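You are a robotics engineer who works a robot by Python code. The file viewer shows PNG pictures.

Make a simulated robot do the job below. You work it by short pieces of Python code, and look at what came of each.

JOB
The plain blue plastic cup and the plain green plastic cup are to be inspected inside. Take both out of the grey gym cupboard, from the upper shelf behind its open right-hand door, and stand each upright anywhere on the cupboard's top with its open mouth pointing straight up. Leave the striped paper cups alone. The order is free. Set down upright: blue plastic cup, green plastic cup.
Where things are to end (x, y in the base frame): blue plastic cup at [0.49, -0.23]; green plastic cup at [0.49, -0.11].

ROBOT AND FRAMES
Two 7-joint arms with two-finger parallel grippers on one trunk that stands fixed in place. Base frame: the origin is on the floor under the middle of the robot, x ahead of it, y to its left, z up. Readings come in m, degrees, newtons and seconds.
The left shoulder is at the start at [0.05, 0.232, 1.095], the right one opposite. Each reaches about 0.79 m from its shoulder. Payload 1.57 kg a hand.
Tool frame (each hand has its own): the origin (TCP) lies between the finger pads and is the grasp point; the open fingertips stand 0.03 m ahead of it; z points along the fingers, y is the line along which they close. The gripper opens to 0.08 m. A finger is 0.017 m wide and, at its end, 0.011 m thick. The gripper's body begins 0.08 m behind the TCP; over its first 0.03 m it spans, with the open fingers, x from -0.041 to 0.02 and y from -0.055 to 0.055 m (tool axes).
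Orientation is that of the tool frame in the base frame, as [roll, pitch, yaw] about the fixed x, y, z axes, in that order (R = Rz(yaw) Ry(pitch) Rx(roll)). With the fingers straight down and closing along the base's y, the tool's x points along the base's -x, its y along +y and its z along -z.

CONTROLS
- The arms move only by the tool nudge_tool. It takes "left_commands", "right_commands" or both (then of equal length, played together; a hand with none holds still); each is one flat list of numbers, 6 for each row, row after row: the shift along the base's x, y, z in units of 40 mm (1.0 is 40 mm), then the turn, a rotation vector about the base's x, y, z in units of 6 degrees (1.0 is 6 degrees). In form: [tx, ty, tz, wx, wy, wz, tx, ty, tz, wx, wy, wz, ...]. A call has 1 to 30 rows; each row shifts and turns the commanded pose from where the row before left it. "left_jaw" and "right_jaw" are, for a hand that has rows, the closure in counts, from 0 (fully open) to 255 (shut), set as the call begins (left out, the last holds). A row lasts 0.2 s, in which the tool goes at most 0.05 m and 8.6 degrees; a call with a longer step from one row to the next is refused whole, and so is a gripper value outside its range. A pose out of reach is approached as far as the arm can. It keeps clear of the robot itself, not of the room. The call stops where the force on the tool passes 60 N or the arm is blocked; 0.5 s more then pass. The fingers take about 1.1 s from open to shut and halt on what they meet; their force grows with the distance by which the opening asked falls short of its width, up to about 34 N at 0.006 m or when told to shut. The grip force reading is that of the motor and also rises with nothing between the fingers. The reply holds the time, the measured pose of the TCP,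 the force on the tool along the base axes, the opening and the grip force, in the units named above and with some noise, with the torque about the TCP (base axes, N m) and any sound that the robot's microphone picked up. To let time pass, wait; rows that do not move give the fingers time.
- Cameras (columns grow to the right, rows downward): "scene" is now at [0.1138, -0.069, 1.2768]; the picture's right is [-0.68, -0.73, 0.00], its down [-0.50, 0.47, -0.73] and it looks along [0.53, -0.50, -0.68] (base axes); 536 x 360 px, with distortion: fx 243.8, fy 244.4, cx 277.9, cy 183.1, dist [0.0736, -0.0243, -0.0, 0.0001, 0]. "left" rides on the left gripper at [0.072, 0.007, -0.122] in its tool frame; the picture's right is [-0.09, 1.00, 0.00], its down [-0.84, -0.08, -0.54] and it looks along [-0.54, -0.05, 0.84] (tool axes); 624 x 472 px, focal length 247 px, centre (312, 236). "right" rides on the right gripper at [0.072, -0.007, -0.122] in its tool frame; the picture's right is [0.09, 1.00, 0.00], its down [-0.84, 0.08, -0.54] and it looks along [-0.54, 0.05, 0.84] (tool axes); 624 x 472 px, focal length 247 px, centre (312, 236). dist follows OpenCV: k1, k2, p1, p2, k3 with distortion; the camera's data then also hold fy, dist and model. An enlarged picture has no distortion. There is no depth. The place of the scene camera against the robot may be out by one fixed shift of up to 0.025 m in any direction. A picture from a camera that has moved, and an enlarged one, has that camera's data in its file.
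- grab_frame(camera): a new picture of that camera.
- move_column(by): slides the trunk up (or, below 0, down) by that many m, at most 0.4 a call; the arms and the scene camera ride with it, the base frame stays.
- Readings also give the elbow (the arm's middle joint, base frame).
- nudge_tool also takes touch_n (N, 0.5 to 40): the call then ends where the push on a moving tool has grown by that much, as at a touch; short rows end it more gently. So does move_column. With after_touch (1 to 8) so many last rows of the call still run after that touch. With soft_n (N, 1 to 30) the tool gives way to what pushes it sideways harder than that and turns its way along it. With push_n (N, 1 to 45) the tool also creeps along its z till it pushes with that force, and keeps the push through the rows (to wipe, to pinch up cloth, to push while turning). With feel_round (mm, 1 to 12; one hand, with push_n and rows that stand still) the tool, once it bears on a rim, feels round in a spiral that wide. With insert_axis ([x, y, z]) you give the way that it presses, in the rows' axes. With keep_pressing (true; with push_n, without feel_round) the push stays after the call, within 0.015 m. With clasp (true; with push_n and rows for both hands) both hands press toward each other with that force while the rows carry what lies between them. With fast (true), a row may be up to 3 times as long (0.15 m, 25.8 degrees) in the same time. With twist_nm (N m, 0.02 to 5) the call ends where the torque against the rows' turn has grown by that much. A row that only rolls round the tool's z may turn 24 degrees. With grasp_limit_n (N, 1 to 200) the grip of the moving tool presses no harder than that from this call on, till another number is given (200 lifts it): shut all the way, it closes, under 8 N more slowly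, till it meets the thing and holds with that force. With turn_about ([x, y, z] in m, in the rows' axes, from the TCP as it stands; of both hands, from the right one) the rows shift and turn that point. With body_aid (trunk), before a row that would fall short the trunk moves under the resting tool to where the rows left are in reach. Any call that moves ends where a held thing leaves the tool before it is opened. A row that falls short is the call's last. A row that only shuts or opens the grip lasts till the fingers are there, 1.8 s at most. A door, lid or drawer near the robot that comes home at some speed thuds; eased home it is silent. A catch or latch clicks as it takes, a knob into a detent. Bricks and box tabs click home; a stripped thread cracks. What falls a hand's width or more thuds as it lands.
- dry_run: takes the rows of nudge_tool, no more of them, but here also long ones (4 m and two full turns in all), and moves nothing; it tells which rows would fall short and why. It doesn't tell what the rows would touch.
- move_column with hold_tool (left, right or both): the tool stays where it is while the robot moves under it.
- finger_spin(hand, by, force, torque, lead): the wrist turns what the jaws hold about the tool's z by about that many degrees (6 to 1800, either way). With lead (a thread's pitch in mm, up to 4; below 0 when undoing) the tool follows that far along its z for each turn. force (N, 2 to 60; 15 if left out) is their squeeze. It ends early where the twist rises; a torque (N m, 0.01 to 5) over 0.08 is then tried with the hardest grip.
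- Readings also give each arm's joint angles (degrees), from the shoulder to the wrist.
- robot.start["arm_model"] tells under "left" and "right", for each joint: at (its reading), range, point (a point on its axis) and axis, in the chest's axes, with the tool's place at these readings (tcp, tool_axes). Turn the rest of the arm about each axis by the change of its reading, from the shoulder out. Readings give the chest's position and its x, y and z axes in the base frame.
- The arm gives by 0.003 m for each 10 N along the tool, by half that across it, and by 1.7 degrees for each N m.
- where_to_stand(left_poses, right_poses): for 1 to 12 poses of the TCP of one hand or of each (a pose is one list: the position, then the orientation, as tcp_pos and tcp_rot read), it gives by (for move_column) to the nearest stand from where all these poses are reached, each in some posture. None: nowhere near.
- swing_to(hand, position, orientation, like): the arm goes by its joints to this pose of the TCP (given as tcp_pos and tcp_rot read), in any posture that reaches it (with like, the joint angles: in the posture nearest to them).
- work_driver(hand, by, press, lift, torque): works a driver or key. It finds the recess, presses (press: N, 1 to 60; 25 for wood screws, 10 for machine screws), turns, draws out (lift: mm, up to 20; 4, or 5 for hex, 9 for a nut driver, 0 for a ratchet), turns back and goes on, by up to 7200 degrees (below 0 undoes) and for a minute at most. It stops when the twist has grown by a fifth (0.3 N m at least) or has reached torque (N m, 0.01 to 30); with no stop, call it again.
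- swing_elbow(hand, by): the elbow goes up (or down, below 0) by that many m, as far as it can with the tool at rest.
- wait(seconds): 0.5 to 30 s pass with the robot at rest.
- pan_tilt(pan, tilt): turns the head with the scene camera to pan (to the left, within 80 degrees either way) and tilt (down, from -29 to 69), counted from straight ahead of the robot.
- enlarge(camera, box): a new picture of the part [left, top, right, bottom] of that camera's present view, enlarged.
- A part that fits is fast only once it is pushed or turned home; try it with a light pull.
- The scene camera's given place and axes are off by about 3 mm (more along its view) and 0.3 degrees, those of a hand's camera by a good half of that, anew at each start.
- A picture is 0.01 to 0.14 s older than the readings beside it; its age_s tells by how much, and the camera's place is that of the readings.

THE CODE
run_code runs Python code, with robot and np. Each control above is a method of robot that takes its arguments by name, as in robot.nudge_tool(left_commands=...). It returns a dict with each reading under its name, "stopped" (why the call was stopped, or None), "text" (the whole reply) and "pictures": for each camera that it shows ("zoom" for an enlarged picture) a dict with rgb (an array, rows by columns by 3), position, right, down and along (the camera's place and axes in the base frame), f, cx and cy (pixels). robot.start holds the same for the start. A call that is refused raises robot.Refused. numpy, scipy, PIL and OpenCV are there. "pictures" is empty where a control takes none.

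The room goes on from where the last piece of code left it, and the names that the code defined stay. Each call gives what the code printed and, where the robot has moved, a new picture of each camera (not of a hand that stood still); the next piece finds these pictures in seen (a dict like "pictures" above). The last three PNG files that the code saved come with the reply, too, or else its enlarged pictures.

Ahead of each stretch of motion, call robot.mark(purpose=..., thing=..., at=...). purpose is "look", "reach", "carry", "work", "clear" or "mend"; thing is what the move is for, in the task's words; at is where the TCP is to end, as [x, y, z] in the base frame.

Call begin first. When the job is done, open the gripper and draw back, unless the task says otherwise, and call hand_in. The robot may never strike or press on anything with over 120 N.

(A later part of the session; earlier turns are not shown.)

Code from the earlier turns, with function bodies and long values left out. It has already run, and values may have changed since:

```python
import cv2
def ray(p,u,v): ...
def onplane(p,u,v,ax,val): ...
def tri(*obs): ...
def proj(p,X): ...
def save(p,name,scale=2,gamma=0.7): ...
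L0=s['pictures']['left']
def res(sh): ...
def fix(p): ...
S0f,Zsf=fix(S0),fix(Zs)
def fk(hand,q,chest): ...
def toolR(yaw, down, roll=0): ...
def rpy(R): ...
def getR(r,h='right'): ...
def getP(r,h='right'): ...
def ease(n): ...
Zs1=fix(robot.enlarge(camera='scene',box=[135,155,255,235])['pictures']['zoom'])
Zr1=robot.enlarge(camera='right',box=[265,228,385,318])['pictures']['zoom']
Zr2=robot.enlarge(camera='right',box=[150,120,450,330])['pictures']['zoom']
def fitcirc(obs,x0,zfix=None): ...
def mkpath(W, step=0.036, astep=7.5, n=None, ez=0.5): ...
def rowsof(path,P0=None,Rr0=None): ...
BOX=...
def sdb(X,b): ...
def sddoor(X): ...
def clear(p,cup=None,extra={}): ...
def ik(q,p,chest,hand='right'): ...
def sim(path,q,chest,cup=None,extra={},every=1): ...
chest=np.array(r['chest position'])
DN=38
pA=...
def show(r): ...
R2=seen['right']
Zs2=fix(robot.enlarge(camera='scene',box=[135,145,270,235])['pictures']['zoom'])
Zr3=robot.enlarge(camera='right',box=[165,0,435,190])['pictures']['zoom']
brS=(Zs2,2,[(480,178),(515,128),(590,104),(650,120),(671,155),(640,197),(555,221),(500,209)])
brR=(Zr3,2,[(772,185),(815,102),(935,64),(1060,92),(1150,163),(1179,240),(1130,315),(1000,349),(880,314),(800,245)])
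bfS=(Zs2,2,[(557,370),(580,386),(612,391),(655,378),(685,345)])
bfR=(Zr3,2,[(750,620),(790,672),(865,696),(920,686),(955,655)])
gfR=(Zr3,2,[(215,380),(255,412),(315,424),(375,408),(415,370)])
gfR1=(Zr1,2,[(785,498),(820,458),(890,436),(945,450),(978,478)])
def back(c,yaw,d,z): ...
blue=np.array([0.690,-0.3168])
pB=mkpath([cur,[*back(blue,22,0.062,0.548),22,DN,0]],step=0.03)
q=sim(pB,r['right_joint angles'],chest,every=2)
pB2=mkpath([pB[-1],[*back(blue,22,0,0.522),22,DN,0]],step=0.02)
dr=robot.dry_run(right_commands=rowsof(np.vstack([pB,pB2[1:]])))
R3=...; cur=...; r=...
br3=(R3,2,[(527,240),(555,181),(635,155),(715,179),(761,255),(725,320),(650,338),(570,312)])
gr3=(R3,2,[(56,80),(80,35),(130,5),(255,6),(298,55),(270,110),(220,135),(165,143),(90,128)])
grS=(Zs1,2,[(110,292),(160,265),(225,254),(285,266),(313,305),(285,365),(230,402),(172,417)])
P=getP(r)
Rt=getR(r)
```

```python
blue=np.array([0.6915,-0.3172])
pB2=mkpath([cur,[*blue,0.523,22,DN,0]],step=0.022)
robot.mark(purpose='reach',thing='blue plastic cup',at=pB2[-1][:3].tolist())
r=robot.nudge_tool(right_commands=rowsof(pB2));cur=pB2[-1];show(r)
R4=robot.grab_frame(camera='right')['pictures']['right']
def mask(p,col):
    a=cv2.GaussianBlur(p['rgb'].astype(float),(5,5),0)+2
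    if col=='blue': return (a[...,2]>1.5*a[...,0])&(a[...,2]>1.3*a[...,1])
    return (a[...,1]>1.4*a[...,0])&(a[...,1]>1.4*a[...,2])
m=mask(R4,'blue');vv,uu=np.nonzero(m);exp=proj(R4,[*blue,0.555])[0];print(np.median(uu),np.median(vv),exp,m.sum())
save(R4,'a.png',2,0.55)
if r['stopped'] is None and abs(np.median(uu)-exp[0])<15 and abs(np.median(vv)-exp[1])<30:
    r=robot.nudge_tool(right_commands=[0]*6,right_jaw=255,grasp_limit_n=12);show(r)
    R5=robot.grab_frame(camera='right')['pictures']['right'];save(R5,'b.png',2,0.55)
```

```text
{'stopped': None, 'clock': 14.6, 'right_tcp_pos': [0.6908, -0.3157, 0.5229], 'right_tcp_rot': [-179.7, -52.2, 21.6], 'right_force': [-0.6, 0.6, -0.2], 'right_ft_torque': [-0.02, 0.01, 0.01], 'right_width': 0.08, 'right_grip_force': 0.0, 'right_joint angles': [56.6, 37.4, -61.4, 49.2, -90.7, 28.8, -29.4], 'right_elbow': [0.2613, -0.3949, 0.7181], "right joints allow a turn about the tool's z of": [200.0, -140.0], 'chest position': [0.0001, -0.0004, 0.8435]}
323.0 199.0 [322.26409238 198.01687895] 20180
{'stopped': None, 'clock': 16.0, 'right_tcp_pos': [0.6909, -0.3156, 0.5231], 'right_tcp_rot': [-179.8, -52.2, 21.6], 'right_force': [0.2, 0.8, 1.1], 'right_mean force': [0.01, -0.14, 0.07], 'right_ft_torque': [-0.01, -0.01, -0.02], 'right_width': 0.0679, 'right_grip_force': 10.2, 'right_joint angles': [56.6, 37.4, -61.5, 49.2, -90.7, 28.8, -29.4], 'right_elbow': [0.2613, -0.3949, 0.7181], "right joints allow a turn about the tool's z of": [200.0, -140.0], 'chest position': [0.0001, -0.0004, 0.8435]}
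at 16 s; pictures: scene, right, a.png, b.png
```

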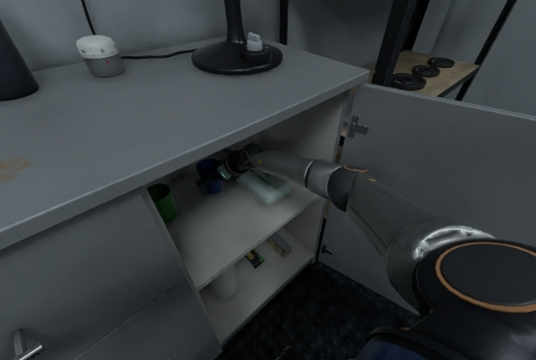

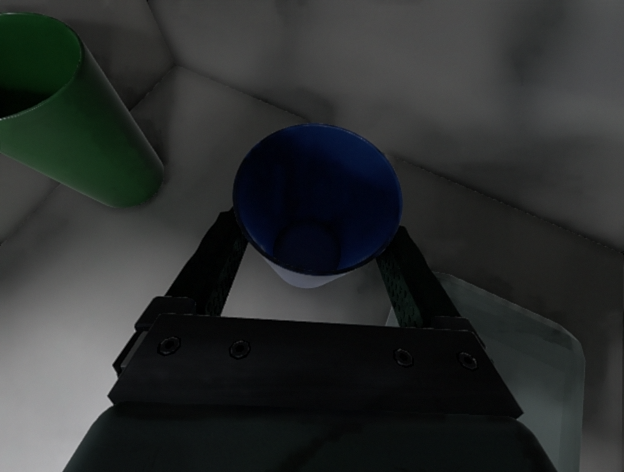

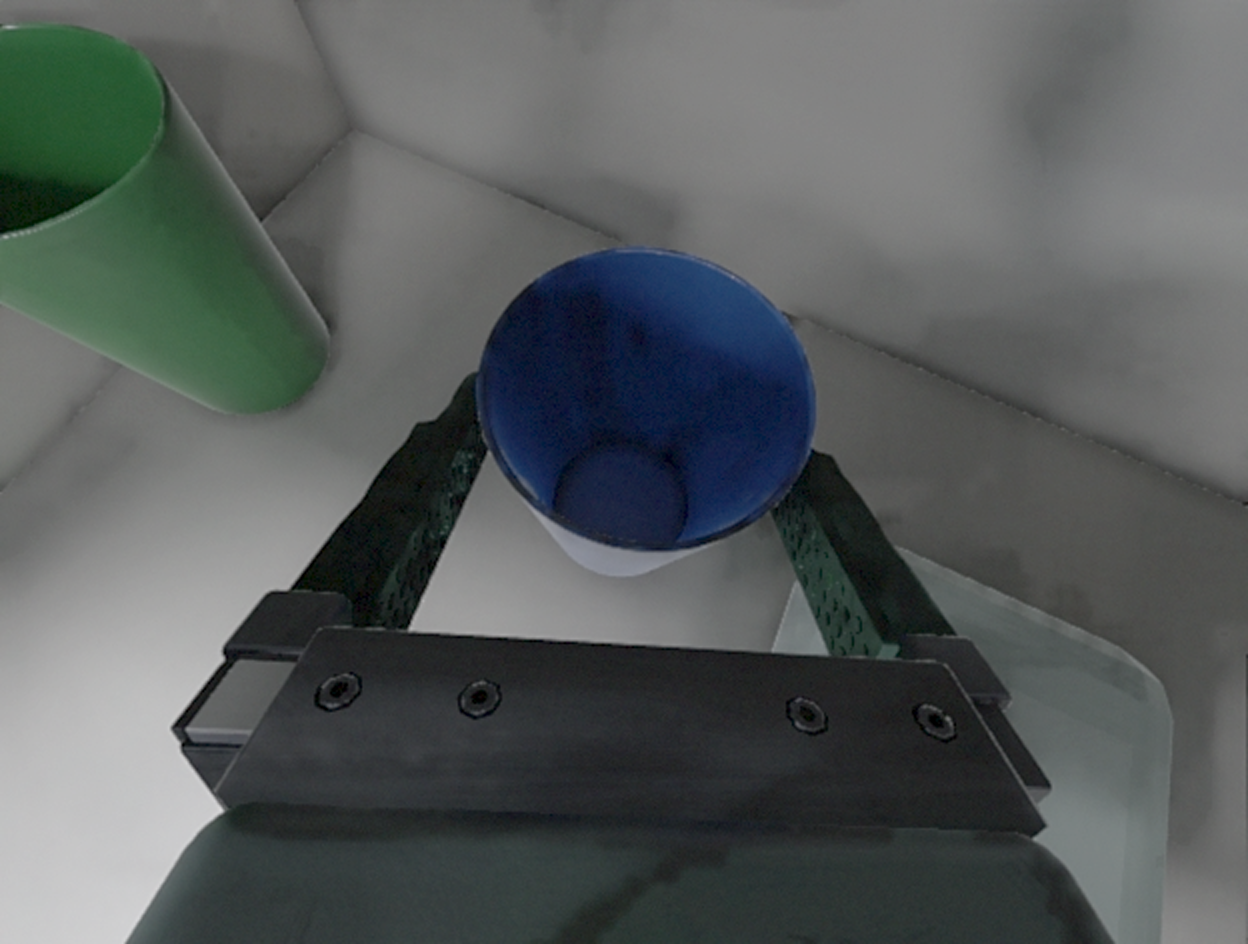

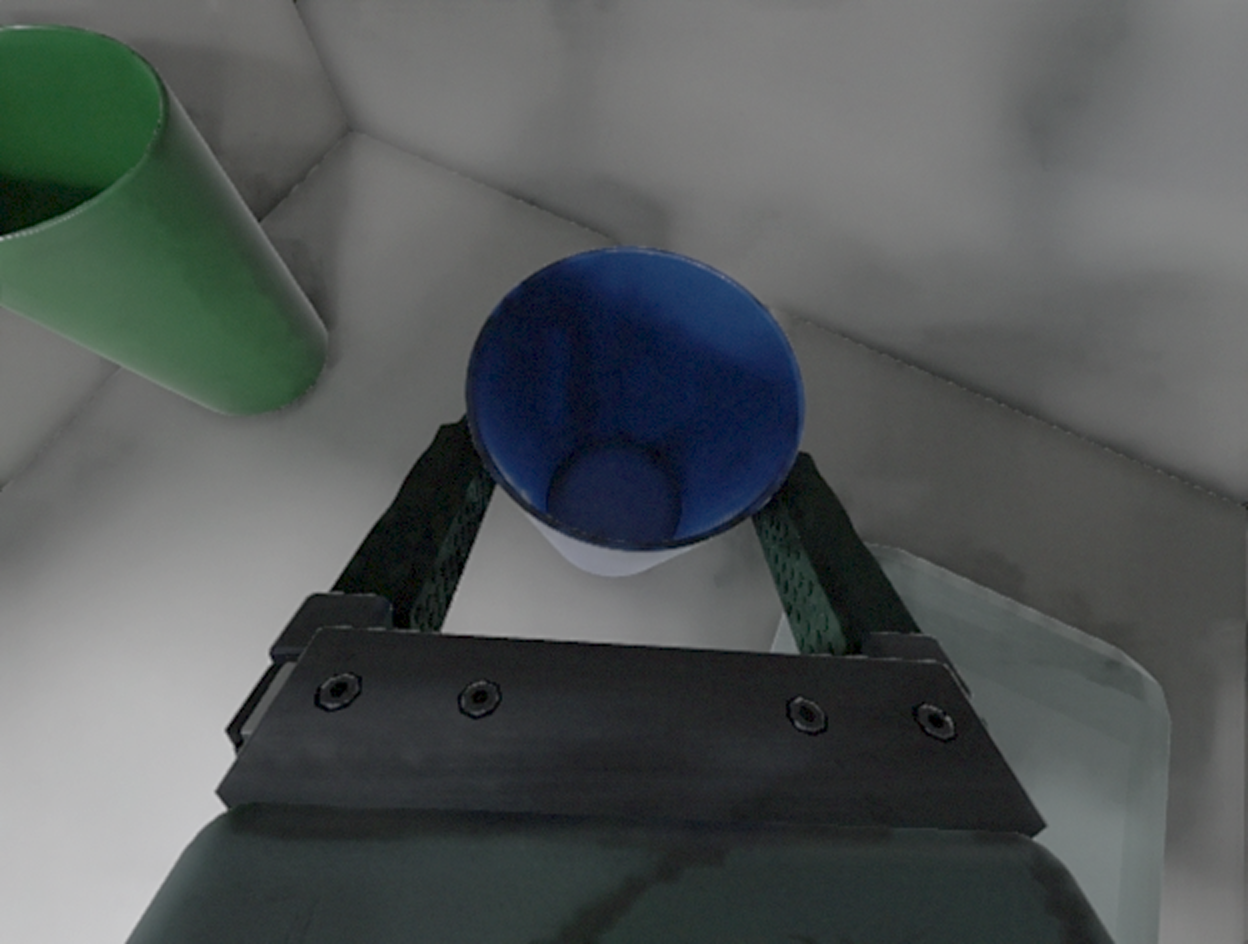

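```python
fb=onplane(S0f,617/2.5,368/2.5,2,0.86);print('fan base',fb.round(3),'hub ray',[onplane(S0f,650/2.5,153/2.5,0,x).round(3) for x in(0.52,0.56,0.6)])
print('timer',onplane(S0f,378/2.5,415/2.5,2,0.847).round(3),'shaker',onplane(S0f,225/2.5,475/2.5,2,0.847).round(3))
pC=mkpath([cur,[0.672,-0.315,0.552,22,DN,0],[0.42,-0.30,0.575,42,DN,0],[0.298,-0.285,0.69,60,DN,0],[0.298,-0.27,0.88,60,DN,0],[0.385,-0.25,0.96,52,DN,0],[0.49,-0.23,0.925,42,DN,0]],step=0.038)
print(len(pC));qc=sim(pC,r['right_joint angles'],chest,cup=0,every=1)
print(robot.dry_run(right_commands=rowsof(pC)+[0,0,-0.5,0,0,0])['text'])
```

```text
fan base [ 0.629 -0.423  0.86 ] hub ray [array([ 0.52 , -0.403,  1.13 ]), array([ 0.56 , -0.435,  1.114]), array([ 0.6  , -0.468,  1.099])]
timer [ 0.753 -0.179  0.847] shaker [ 0.76  -0.032  0.847]
27
0 [ 0.692 -0.317  0.523] [22. 38.  0.] [ 57.  37. -61.  48. -90.  30. -31.] e0.000 el [ 0.26 -0.39  0.72] wr [ 0.54 -0.38  0.65] (-0.009, 'cup', 'shelf')
1 [ 0.685 -0.316  0.536] [22. 38.  0.] [ 57.  40. -63.  54. -93.  30. -25.] e0.000 el [ 0.25 -0.41  0.73] wr [ 0.53 -0.38  0.67] (0.004, 'cup', 'shelf')
2 [ 0.664 -0.314  0.554] [22. 38.  0.] [ 57.  47. -66.  65. -99.  29. -13.] e0.000 el [ 0.24 -0.43  0.74] wr [ 0.51 -0.38  0.68] (0.022, 'cup', 'shelf')
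3 [ 0.627 -0.312  0.56 ] [24. 38.  0.] [  55.   54.  -67.   78. -103.   28.   -6.] e0.000 el [ 0.21 -0.46  0.74] wr [ 0.48 -0.38  0.69] (0.028, 'cup', 'shelf')
4 [ 0.591 -0.31   0.563] [26. 38.  0.] [  52.   61.  -67.   87. -104.   27.   -4.] e0.000 el [ 0.18 -0.48  0.75] wr [ 0.44 -0.38  0.69] (0.031, 'cup', 'shelf')
5 [ 0.554 -0.308  0.565] [29. 38.  0.] [  49.   67.  -67.   95. -103.   25.   -5.] e0.000 el [ 0.15 -0.5   0.77] wr [ 0.41 -0.39  0.69] (0.033, 'cup', 'shelf')
6 [ 0.517 -0.306  0.566] [32. 38.  0.] [ 47.  73. -67. 102. -98.  22.  -9.] e0.000 el [ 0.13 -0.51  0.78] wr [ 0.38 -0.39  0.7 ] (0.034, 'cup', 'shelf')
7 [ 0.481 -0.304  0.568] [36. 38.  0.] [ 44.  79. -68. 108. -91.  19. -17.] e0.000 el [ 0.11 -0.52  0.8 ] wr [ 0.35 -0.4   0.7 ] (0.036, 'cup', 'shelf')
8 [ 0.444 -0.302  0.571] [39. 38.  0.] [ 41.  85. -69. 114. -80.  16. -29.] e0.000 el [ 0.08 -0.52  0.82] wr [ 0.32 -0.41  0.7 ] (0.039, 'cup', 'shelf')
9 [ 0.408 -0.299  0.578] [43. 38.  0.] [ 39.  92. -69. 119. -64.  15. -47.] e0.000 el [ 0.06 -0.53  0.84] wr [ 0.29 -0.41  0.71] (0.049, 'cup', 'shelf')
10 [ 0.375 -0.296  0.594] [48. 38.  0.] [ 39.  98. -70. 123. -48.  17. -65.] e0.000 el [ 0.04 -0.53  0.87] wr [ 0.26 -0.42  0.72] (0.053, 'cam', 'top')
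11 [ 0.345 -0.293  0.616] [52. 38.  0.] [ 43. 104. -73. 128. -39.  22. -75.] e0.000 el [ 0.02 -0.52  0.89] wr [ 0.24 -0.42  0.75] (0.059, 'cam', 'top')
12 [ 0.319 -0.29   0.642] [56. 38.  0.] [ 46. 111. -74. 131. -35.  28. -79.] e0.000 el [-0.01 -0.51  0.91] wr [ 0.23 -0.43  0.77] (0.071, 'cam', 'top')
13 [ 0.301 -0.287  0.673] [59. 38.  0.] [ 49. 116. -71. 134. -32.  35. -79.] e0.000 el [-0.03 -0.5   0.92] wr [ 0.22 -0.43  0.8 ] (0.085, 'cam', 'top')
14 [ 0.298 -0.283  0.71 ] [60. 38.  0.] [ 51. 120. -65. 136. -30.  40. -74.] e0.000 el [-0.05 -0.5   0.93] wr [ 0.22 -0.43  0.84] (0.072, 'body', 'top')
15 [ 0.298 -0.281  0.747] [60. 38.  0.] [ 52. 122. -57. 136. -28.  44. -69.] e0.000 el [-0.06 -0.49  0.94] wr [ 0.22 -0.42  0.88] (0.057, 'cup', 'top')
16 [ 0.298 -0.278  0.783] [60. 38.  0.] [ 53. 123. -50. 134. -25.  49. -63.] e0.000 el [-0.06 -0.49  0.94] wr [ 0.22 -0.42  0.91] (0.045, 'finger', 'top')
17 [ 0.298 -0.276  0.82 ] [60. 38.  0.] [ 53. 124. -42. 132. -23.  54. -58.] e0.000 el [-0.06 -0.48  0.95] wr [ 0.22 -0.42  0.95] (0.03, 'finger', 'top')
18 [ 0.298 -0.273  0.857] [60. 38.  0.] [ 52. 123. -33. 129. -21.  58. -53.] e0.000 el [-0.06 -0.48  0.95] wr [ 0.22 -0.42  0.99] (0.029, 'finger', 'top')
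19 [ 0.301 -0.268  0.893] [60. 38.  0.] [ 48. 123. -23. 125. -19.  62. -47.] e0.000 el [-0.05 -0.48  0.96] wr [ 0.22 -0.41  1.02] (0.038, 'finger', 'top')
20 [ 0.321 -0.263  0.923] [58. 38.  0.] [ 39. 122. -11. 120. -19.  62. -42.] e0.000 el [-0.03 -0.48  0.97] wr [ 0.23 -0.4   1.05] (0.042, 'cup', 'top')
21 [ 0.348 -0.257  0.947] [55. 38.  0.] [ 28. 123.   1. 114. -19.  61. -39.] e0.000 el [-0.01 -0.48  1.  ] wr [ 0.25 -0.39  1.08] (0.038, 'cup', 'top')
22 [ 0.382 -0.251  0.96 ] [52. 38.  0.] [ 17. 127.   8. 109. -17.  57. -38.] e0.000 el [ 0.02 -0.47  1.02] wr [ 0.28 -0.38  1.09] (0.041, 'cup', 'top')
23 [ 0.418 -0.243  0.957] [49. 38.  0.] [  9. 130.  12. 106. -16.  52. -37.] e0.000 el [ 0.04 -0.45  1.04] wr [ 0.31 -0.37  1.09] (0.038, 'cup', 'top')
24 [ 0.452 -0.237  0.947] [46. 38.  0.] [  1. 134.  15. 104. -16.  46. -37.] e0.000 el [ 0.06 -0.44  1.05] wr [ 0.34 -0.36  1.08] (0.028, 'cup', 'top')
25 [ 0.478 -0.232  0.933] [43. 38.  0.] [ -4. 136.  16. 102. -16.  42. -36.] e0.000 el [ 0.08 -0.43  1.06] wr [ 0.36 -0.35  1.06] (0.014, 'cup', 'top')
26 [ 0.49  -0.23   0.925] [42. 38.  0.] [ -7. 137.  16. 102. -15.  39. -36.] e0.000 el [ 0.09 -0.43  1.06] wr [ 0.37 -0.34  1.05] (0.006, 'cup', 'top')
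every row is in reach
at 16 s; pictures: scene
```

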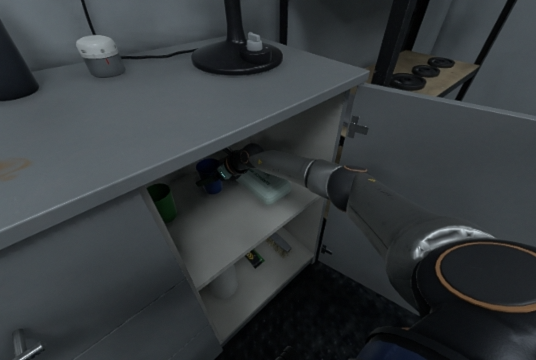

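```python
robot.mark(purpose='carry',thing='blue plastic cup',at=[0.49,-0.23,0.909])
r=robot.nudge_tool(right_commands=rowsof(pC));cur=pC[-1];show(r)
R6=robot.grab_frame(camera='right')['pictures']['right'];save(R6,'a.png',2,0.7)
```

```text
{'stopped': None, 'clock': 21.6, 'right_tcp_pos': [0.4888, -0.228, 0.923], 'right_tcp_rot': [180.0, -52.1, 41.9], 'right_force': [0.5, 0.1, -0.8], 'right_ft_torque': [0.0, 0.01, 0.03], 'right_width': 0.0679, 'right_grip_force': 10.0, 'right_joint angles': [-7.0, 136.4, 17.6, 103.0, -17.9, 38.4, -33.5], 'right_elbow': [0.0971, -0.4312, 1.0604], "right joints allow a turn about the tool's z of": [220.0, -160.0], 'chest position': [-0.0004, 0.0002, 0.8458]}
at 22 s; pictures: scene, right, a.png
```

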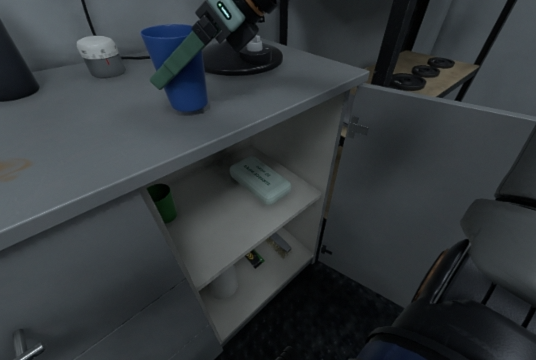

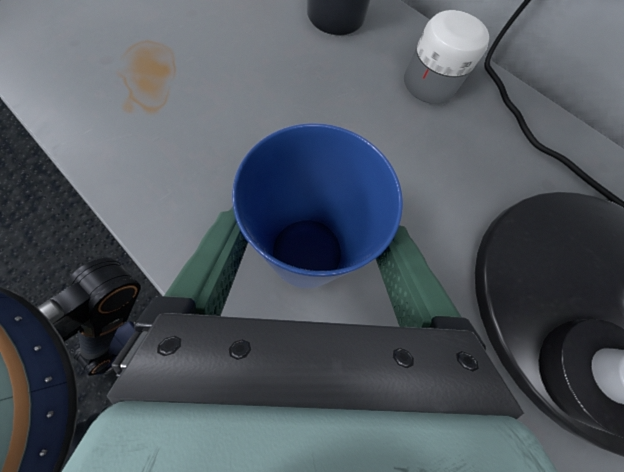

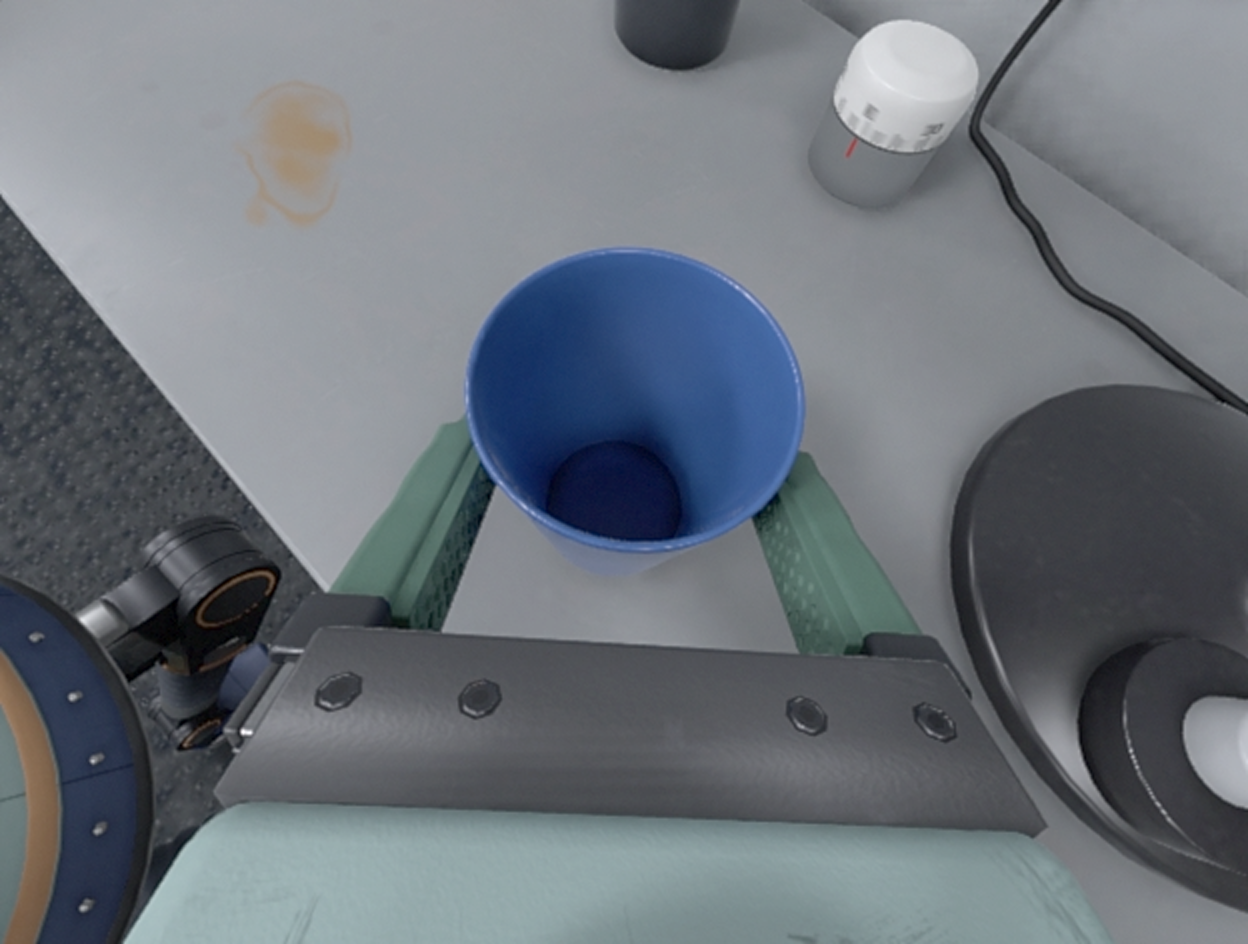

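```python
print('dot',tri((R6,257/2,211/2),(L0,631/2,271/2)))
rows=[0.0005/0.04,-0.001/0.04,-0.004/0.04,0,0,0]*2+[0,0,-0.002/0.04,0,0,0]*6
r=robot.nudge_tool(right_commands=rows,touch_n=2.5);show(r)
```

```text
dot (array([0.4688, 0.0039, 0.852 ]), [0.0002, 0.0002])
{'stopped': "stopped in row 5 (right hand): the force on the tool changed by as much as was asked; the commanded pose now lies on the row's line, as far along as the tool got", 'clock': 23.2, 'right_tcp_pos': [0.4906, -0.2309, 0.9141], 'right_tcp_rot': [179.9, -52.1, 41.9], 'right_force': [-0.4, -0.4, 0.5], 'right_ft_torque': [0.0, 0.03, -0.01], 'right_width': 0.0679, 'right_grip_force': 10.4, 'right_joint angles': [-7.5, 135.5, 17.0, 103.9, -18.6, 37.3, -34.1], 'right_elbow': [0.096, -0.4347, 1.0557], "right joints allow a turn about the tool's z of": [220.0, -160.0], 'chest position': [-0.0005, 0.0002, 0.8458]}
at 23 s; pictures: scene, right
```

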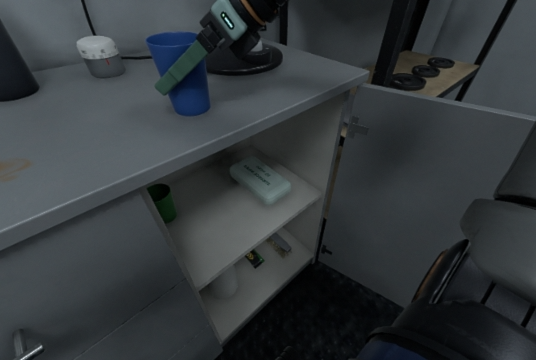

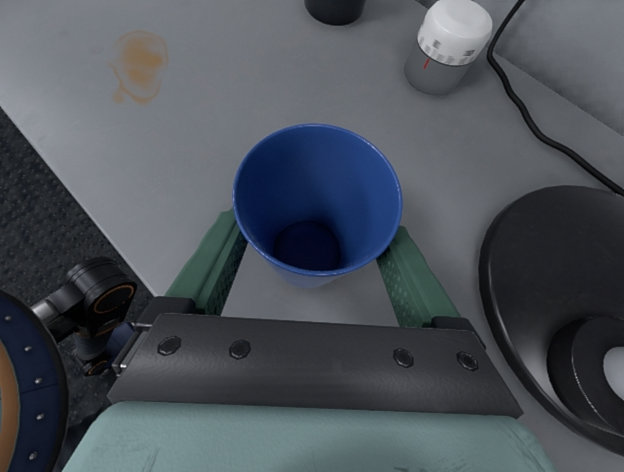

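```python
cur=np.array([*getP(r),42,DN,0])
pD=mkpath([cur,[*back(cur,42,0.085,0.945),42,DN,0]],step=0.03)
robot.mark(purpose='clear',thing='blue plastic cup',at=pD[-1][:3].tolist())
r=robot.nudge_tool(right_commands=[0]*6,right_jaw=0);show(r)
if r['right_width']>0.078:
    r=robot.nudge_tool(right_commands=rowsof(pD));cur=pD[-1];show(r)
    green=np.array([0.6848,-0.152]);YG=55
    side=np.array([np.sin(np.radians(YG)),-np.cos(np.radians(YG))])
    BOX['top']=([0.387,-0.60,0.81],[0.85,0.9,0.852]);BOX['left']=([0.39,-0.1065,0],[0.85,0.9,0.83])
    g=green+0.003*side
    pE=mkpath([cur,[0.345,-0.295,0.935,52,DN,0],[0.295,-0.29,0.86,60,DN,0],[0.298,-0.285,0.69,60,DN,0],[0.42,-0.28,0.58,54,DN,0],[0.57,-0.255,0.565,YG,DN,0],[*back(g,YG,0.07,0.553),YG,DN,0]],step=0.042)
    q=sim(pE,r['right_joint angles'],chest)
    pF=mkpath([pE[-1],[*back(g,YG,0.014,0.531),YG,DN,0]],step=0.02);sim(pF,q,chest)
    print(robot.dry_run(right_commands=rowsof(np.vstack([pE,pF[1:]])))['text'])
```

```text
{'stopped': None, 'clock': 23.8, 'right_tcp_pos': [0.4906, -0.2308, 0.914], 'right_tcp_rot': [179.9, -52.1, 41.9], 'right_force': [-0.5, 0.3, 0.3], 'right_mean force': [0.24, -0.18, 0.06], 'right_ft_torque': [0.0, -0.05, 0.02], 'right_width': 0.0797, 'right_grip_force': 0.0, 'right_joint angles': [-7.5, 135.5, 17.0, 103.9, -18.6, 37.3, -34.2], 'right_elbow': [0.0992, -0.4341, 1.0552], "right joints allow a turn about the tool's z of": [220.0, -160.0], 'chest position': [-0.0005, 0.0002, 0.8458]}
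{'stopped': None, 'clock': 25.4, 'right_tcp_pos': [0.427, -0.2884, 0.9458], 'right_tcp_rot': [179.9, -52.2, 42.0], 'right_force': [0.7, 1.0, -0.5], 'right_ft_torque': [-0.01, 0.01, -0.02], 'right_width': 0.0797, 'right_grip_force': 0.0, 'right_joint angles': [12.7, 128.0, 5.8, 106.0, -22.3, 50.6, -33.7], 'right_elbow': [0.0304, -0.4598, 1.0283], "right joints allow a turn about the tool's z of": [230.0, -160.0], 'chest position': [-0.0005, 0.0002, 0.8458]}
0 [ 0.427 -0.288  0.945] [42. 38.  0.] [ 12. 128.   6. 106. -22.  51. -34.] e0.000 el [ 0.03 -0.46  1.03] wr [ 0.3  -0.4   1.07] (0.03, 'finger', 'fan')
1 [ 0.412 -0.29   0.945] [44. 38.  0.] [ 16. 126.   4. 107. -23.  53. -35.] e0.000 el [ 0.02 -0.47  1.02] wr [ 0.29 -0.4   1.07] (0.042, 'finger', 'fan')
2 [ 0.381 -0.293  0.942] [47. 38.  0.] [ 25. 123.  -1. 110. -24.  58. -36.] e0.000 el [ 0.   -0.48  1.  ] wr [ 0.27 -0.41  1.07] (0.066, 'finger', 'top')
3 [ 0.342 -0.295  0.934] [52. 38.  0.] [ 38. 119.  -9. 114. -24.  64. -38.] e0.000 el [-0.02 -0.49  0.97] wr [ 0.24 -0.43  1.06] (0.057, 'finger', 'top')
4 [ 0.314 -0.293  0.908] [57. 38.  0.] [ 51. 117. -22. 119. -25.  67. -41.] e0.000 el [-0.04 -0.5   0.94] wr [ 0.22 -0.43  1.04] (0.038, 'finger', 'top')
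5 [ 0.297 -0.291  0.872] [60. 38.  0.] [ 59. 119. -35. 125. -25.  65. -47.] e0.000 el [-0.06 -0.49  0.93] wr [ 0.21 -0.43  1.  ] (0.031, 'finger', 'top')
6 [ 0.295 -0.289  0.833] [60. 38.  0.] [ 62. 120. -44. 129. -27.  60. -53.] e0.000 el [-0.06 -0.49  0.92] wr [ 0.21 -0.43  0.96] (0.032, 'finger', 'top')
7 [ 0.295 -0.288  0.794] [60. 38.  0.] [ 62. 121. -53. 133. -29.  55. -58.] e0.000 el [-0.07 -0.49  0.92] wr [ 0.21 -0.43  0.92] (0.041, 'finger', 'top')
8 [ 0.296 -0.287  0.755] [60. 38.  0.] [ 61. 120. -61. 135. -32.  49. -63.] e0.000 el [-0.06 -0.49  0.92] wr [ 0.21 -0.43  0.88] (0.059, 'finger', 'top')
9 [ 0.297 -0.286  0.715] [60. 38.  0.] [ 59. 119. -69. 135. -35.  43. -69.] e0.000 el [-0.05 -0.5   0.91] wr [ 0.21 -0.43  0.84] (0.071, 'body', 'top')
10 [ 0.301 -0.285  0.676] [60. 38.  0.] [ 57. 115. -76. 134. -38.  37. -73.] e0.000 el [-0.04 -0.51  0.91] wr [ 0.22 -0.43  0.81] (0.085, 'cam', 'top')
11 [ 0.321 -0.284  0.643] [58. 38.  0.] [ 55. 108. -79. 131. -41.  31. -74.] e0.000 el [-0.01 -0.52  0.89] wr [ 0.23 -0.42  0.77] (0.068, 'cam', 'top')
12 [ 0.35  -0.283  0.616] [57. 38.  0.] [ 52. 101. -79. 126. -45.  27. -71.] e0.000 el [ 0.02 -0.52  0.87] wr [ 0.26 -0.42  0.75] (0.053, 'cam', 'top')
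13 [ 0.383 -0.282  0.594] [55. 38.  0.] [ 50.  93. -77. 120. -50.  25. -66.] e0.000 el [ 0.05 -0.53  0.85] wr [ 0.29 -0.42  0.72] (0.046, 'cam', 'top')
14 [ 0.419 -0.28   0.58 ] [54. 38.  0.] [ 50.  86. -76. 113. -54.  27. -61.] e0.000 el [ 0.08 -0.52  0.82] wr [ 0.32 -0.41  0.71] (0.049, 'cam', 'top')
15 [ 0.458 -0.276  0.575] [54. 38.  0.] [ 52.  79. -74. 105. -57.  30. -59.] e0.000 el [ 0.11 -0.52  0.8 ] wr [ 0.36 -0.41  0.7 ] (0.054, 'cam', 'top')
16 [ 0.497 -0.271  0.571] [55. 38.  0.] [ 54.  71. -73.  96. -59.  34. -58.] e0.000 el [ 0.15 -0.5   0.78] wr [ 0.4  -0.41  0.7 ] (0.057, 'cam', 'top')
17 [ 0.535 -0.264  0.568] [55. 38.  0.] [ 57.  64. -73.  86. -60.  38. -59.] e0.000 el [ 0.18 -0.49  0.77] wr [ 0.44 -0.4   0.7 ] (0.06, 'cam', 'top')
18 [ 0.573 -0.254  0.565] [55. 38.  0.] [ 59.  56. -73.  76. -60.  41. -60.] e0.000 el [ 0.21 -0.46  0.76] wr [ 0.48 -0.39  0.69] (0.064, 'cam', 'top')
19 [ 0.609 -0.238  0.56 ] [55. 38.  0.] [ 62.  47. -72.  65. -60.  44. -62.] e0.000 el [ 0.24 -0.43  0.75] wr [ 0.51 -0.37  0.69] (0.069, 'cam', 'top')
20 [ 0.635 -0.22   0.555] [55. 38.  0.] [ 64.  40. -72.  56. -60.  45. -64.] e0.000 el [ 0.26 -0.41  0.74] wr [ 0.54 -0.36  0.68] (0.062, 'finger', 'left')
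21 [ 0.647 -0.211  0.553] [55. 38.  0.] [ 64.  36. -72.  51. -60.  46. -66.] e0.000 el [ 0.28 -0.39  0.74] wr [ 0.55 -0.35  0.68] (0.053, 'finger', 'left')
0 [ 0.647 -0.211  0.553] [55. 38.  0.] [ 64.  36. -72.  51. -60.  46. -66.] e0.000 el [ 0.28 -0.39  0.74] wr [ 0.55 -0.35  0.68] (0.053, 'finger', 'left')
1 [ 0.65  -0.207  0.551] [55. 38.  0.] [ 65.  35. -72.  49. -60.  46. -66.] e0.000 el [ 0.28 -0.39  0.74] wr [ 0.56 -0.34  0.68] (0.049, 'finger', 'left')
2 [ 0.656 -0.199  0.547] [55. 38.  0.] [ 65.  33. -72.  47. -60.  46. -67.] e0.000 el [ 0.29 -0.37  0.74] wr [ 0.56 -0.33  0.68] (0.04, 'finger', 'left')
3 [ 0.663 -0.188  0.542] [55. 38.  0.] [ 65.  30. -72.  42. -60.  46. -68.] e0.000 el [ 0.29 -0.36  0.74] wr [ 0.57 -0.32  0.67] (0.03, 'finger', 'left')
4 [ 0.67  -0.178  0.537] [55. 38.  0.] [ 65.  26. -71.  38. -60.  47. -70.] e0.000 el [ 0.3  -0.34  0.74] wr [ 0.58 -0.31  0.67] (0.02, 'finger', 'left')
5 [ 0.676 -0.169  0.533] [55. 38.  0.] [ 66.  23. -71.  33. -59.  48. -72.] e0.000 el [ 0.31 -0.33  0.74] wr [ 0.58 -0.3   0.66] (0.011, 'finger', 'left')
6 [ 0.679 -0.165  0.531] [55. 38.  0.] [ 66.  21. -71.  30. -59.  48. -73.] e0.000 el [ 0.31 -0.32  0.74] wr [ 0.58 -0.3   0.66] (0.007, 'finger', 'left')
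every row is in reach
at 25 s; pictures: scene, right
```

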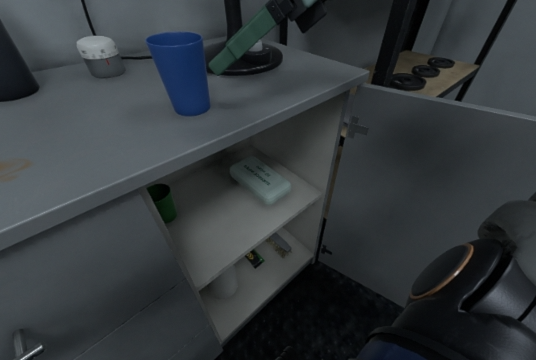

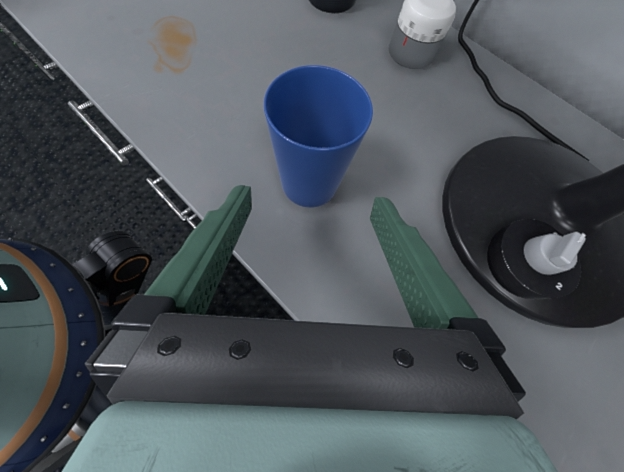

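```python
pE=mkpath([cur,[0.345,-0.295,0.935,52,DN,0],[0.295,-0.29,0.86,60,DN,0],[0.298,-0.285,0.69,60,DN,0],[0.42,-0.28,0.58,54,DN,0],[0.56,-0.268,0.567,YG,DN,0],[*back(g,YG,0.115,0.56),YG,DN,0]],step=0.042)
robot.mark(purpose='reach',thing='green plastic cup',at=[float(x) for x in back(g,YG,0.014,0.531)])
r=robot.nudge_tool(right_commands=rowsof(pE));cur=pE[-1];show(r)
R7=robot.grab_frame(camera='right')['pictures']['right'];save(R7,'a.png',2,0.55)
Z7=robot.enlarge(camera='right',box=[190,0,450,200])['pictures']['zoom'];save(Z7,'b.png',2,0.55)
```

```text
{'stopped': None, 'clock': 29.8, 'right_tcp_pos': [0.6206, -0.2499, 0.5604], 'right_tcp_rot': [-179.9, -52.0, 55.0], 'right_force': [-0.2, 0.3, -0.5], 'right_ft_torque': [-0.03, 0.01, -0.05], 'right_width': 0.0797, 'right_grip_force': 0.1, 'right_joint angles': [62.0, 44.9, -70.2, 59.1, -59.5, 47.1, -65.7], 'right_elbow': [0.2499, -0.4252, 0.7458], "right joints allow a turn about the tool's z of": [280.0, -110.0], 'chest position': [-0.0005, 0.0002, 0.8461]}
at 30 s; pictures: scene, right, a.png, b.png
```

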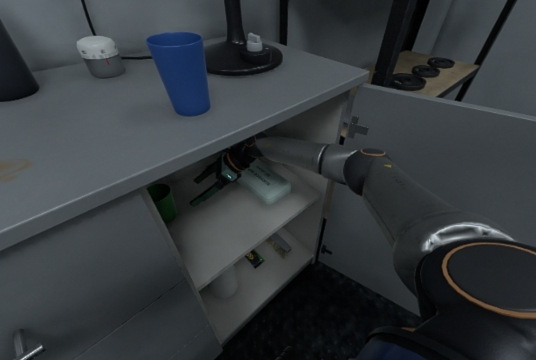

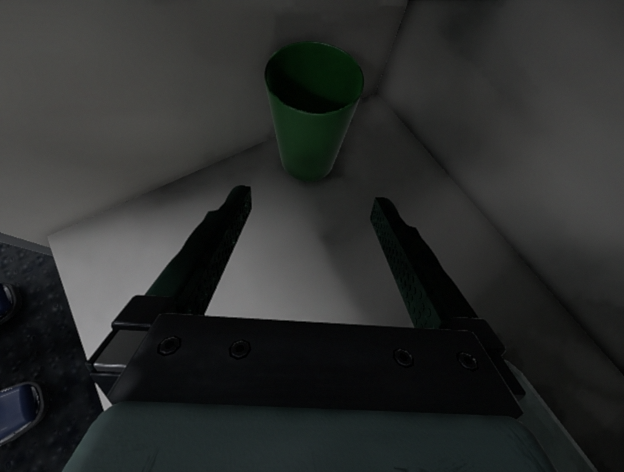

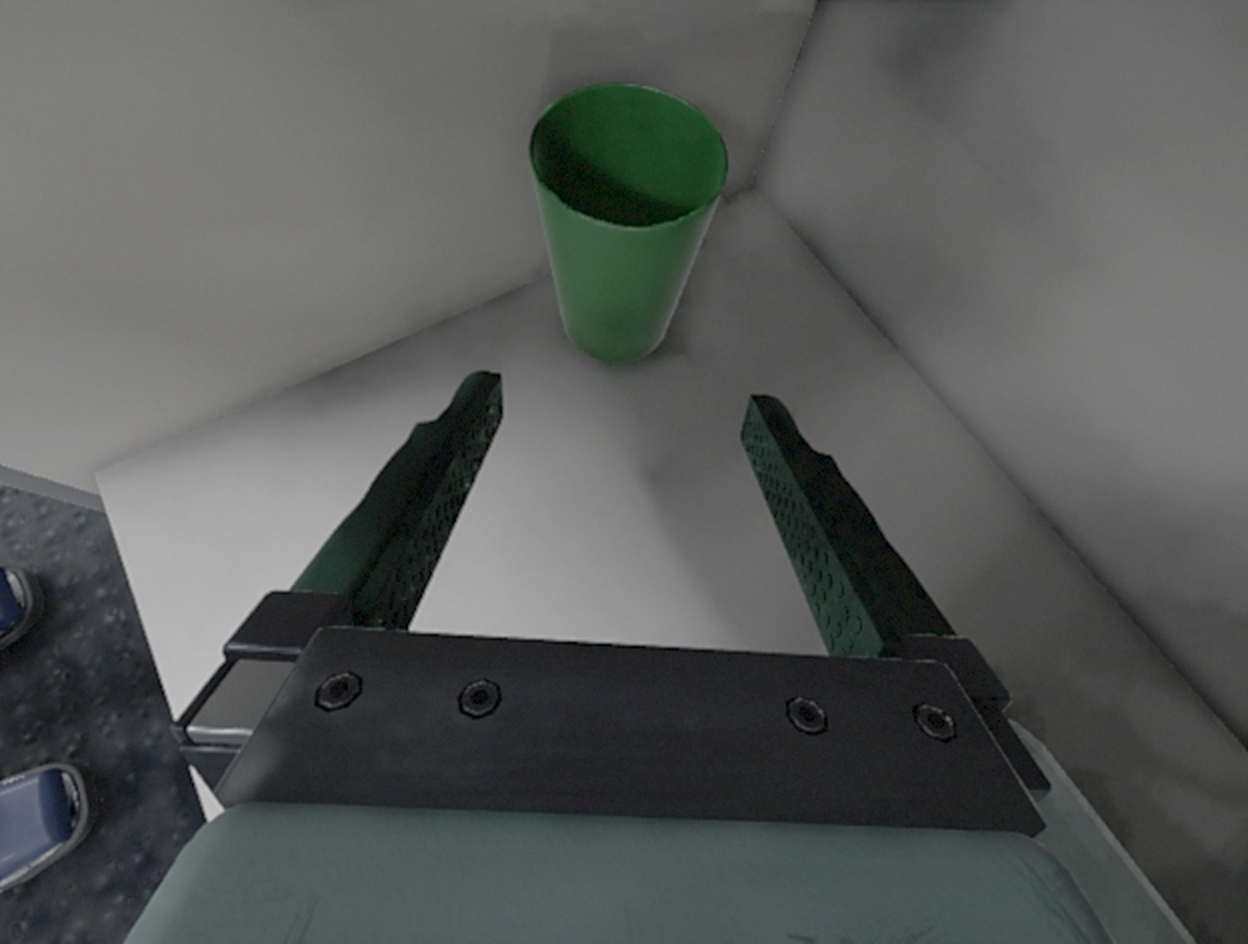

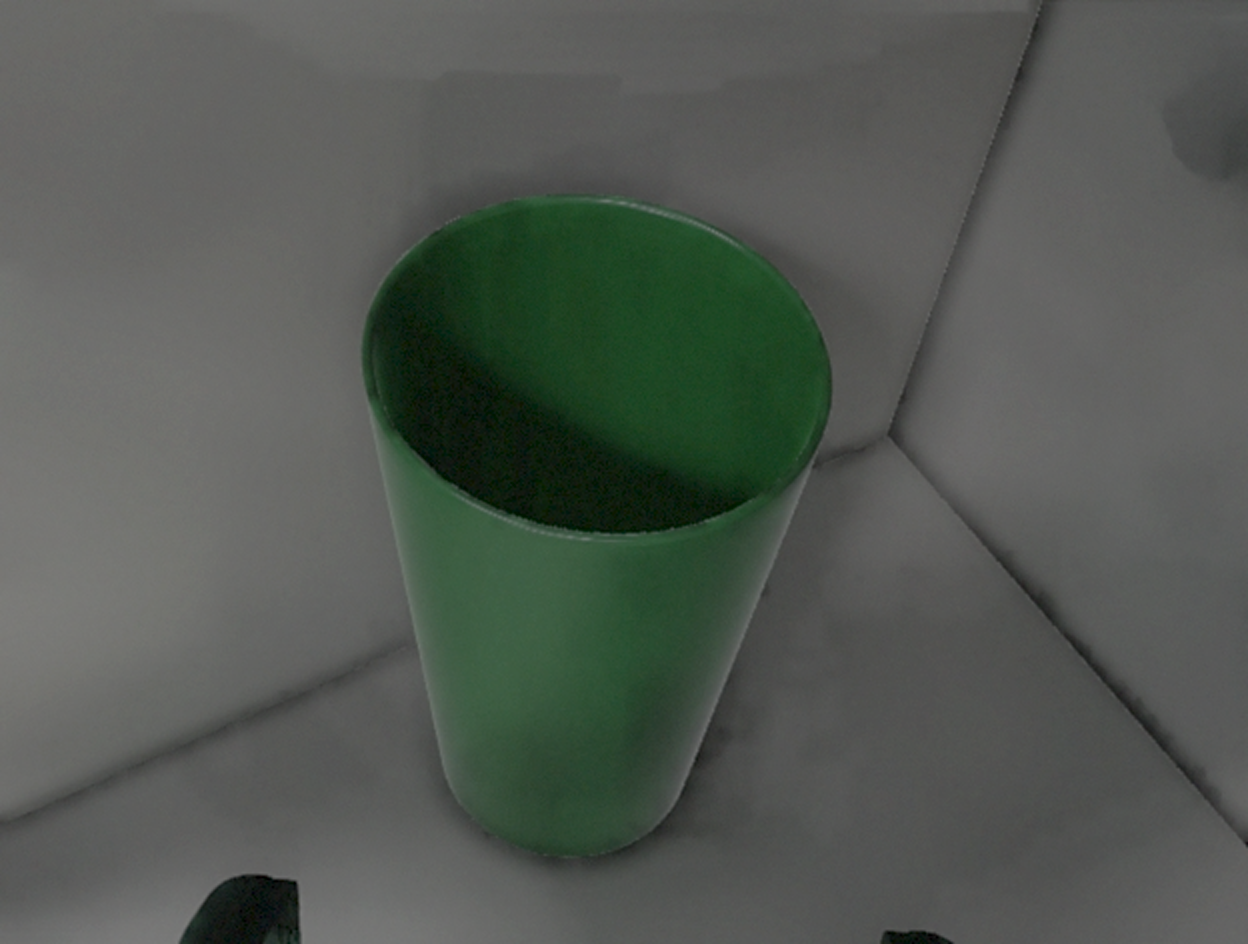

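```python
gr7=(Z7,2,[(361,350),(390,272),(460,218),(575,194),(680,213),(770,264),(832,380),(800,470),(720,524),(615,542),(520,525),(430,472)])
print(fitcirc([gr7],[.684,-.15,.56,.036],0.5612),fitcirc([gr7,gr3],[.684,-.15,.56,.036]))
print('foot',fitcirc([(Z7,2,[(455,798),(500,842),(570,858),(630,846),(675,805)])],[.684,-.15,.46,.028],0.4613))
print('wall',[onplane(Z7,u/2,v/2,2,0.4613).round(4) for u,v in[(0,822),(400,647),(889,434)]],tri((Z7,889/2,434/2),(R3,395/2,98/2),(Zr3,450/2,42/2)))
print(cur,getP(r))
```

```text
(array([ 0.6834, -0.1506,  0.5612,  0.0362]), 0.0006) (array([ 0.6853, -0.149 ,  0.5596,  0.0367]), 0.0012)
foot (array([ 0.684 , -0.1497,  0.4613,  0.0291]), 0.0003)
wall [array([ 0.5645, -0.1053,  0.4613]), array([ 0.6645, -0.1052,  0.4613]), array([ 0.8138, -0.1053,  0.4613])] (array([ 0.815 , -0.1043,  0.4598]), [0.0002, 0.0005, 0.0002])
[ 0.62129617 -0.24792321  0.56       55.         38.          0.        ] [ 0.6206 -0.2499  0.5604]
at 30 s; pictures: none, as the robot has not moved
```

```python
green=np.array([0.684,-0.1507]);g=green+0.003*side
pF=mkpath([cur,[*back(g,YG,0.035,0.535),YG,DN,0]],step=0.03)
tg=np.array([*back(g,YG,0.0135,0.529),YG,DN,0])
pF=np.vstack([cur+(tg-cur)*u for u in(0,0.1,0.28,0.47,0.64,0.78,0.88,0.95,1.0)])
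robot.mark(purpose='reach',thing='green plastic cup',at=tg[:3].tolist())
r=robot.nudge_tool(right_commands=rowsof(pF));cur=pF[-1];show(r);print(cur)
R8=robot.grab_frame(camera='right')['pictures']['right'];save(R8,'a.png',2,0.55)
```

```text
{'stopped': None, 'clock': 31.7, 'right_tcp_pos': [0.6796, -0.1638, 0.5275], 'right_tcp_rot': [-179.9, -52.2, 54.8], 'right_force': [0.5, 0.5, -1.1], 'right_ft_torque': [0.02, 0.03, 0.02], 'right_width': 0.0797, 'right_grip_force': 0.0, 'right_joint angles': [65.5, 20.6, -69.5, 30.0, -60.0, 47.8, -73.3], 'right_elbow': [0.3081, -0.3176, 0.7355], "right joints allow a turn about the tool's z of": [250.0, -100.0], 'chest position': [-0.0005, 0.0002, 0.8461]}
[ 0.67871417 -0.16347928  0.529      55.         38.          0.        ]
at 32 s; pictures: scene, right, a.png
```

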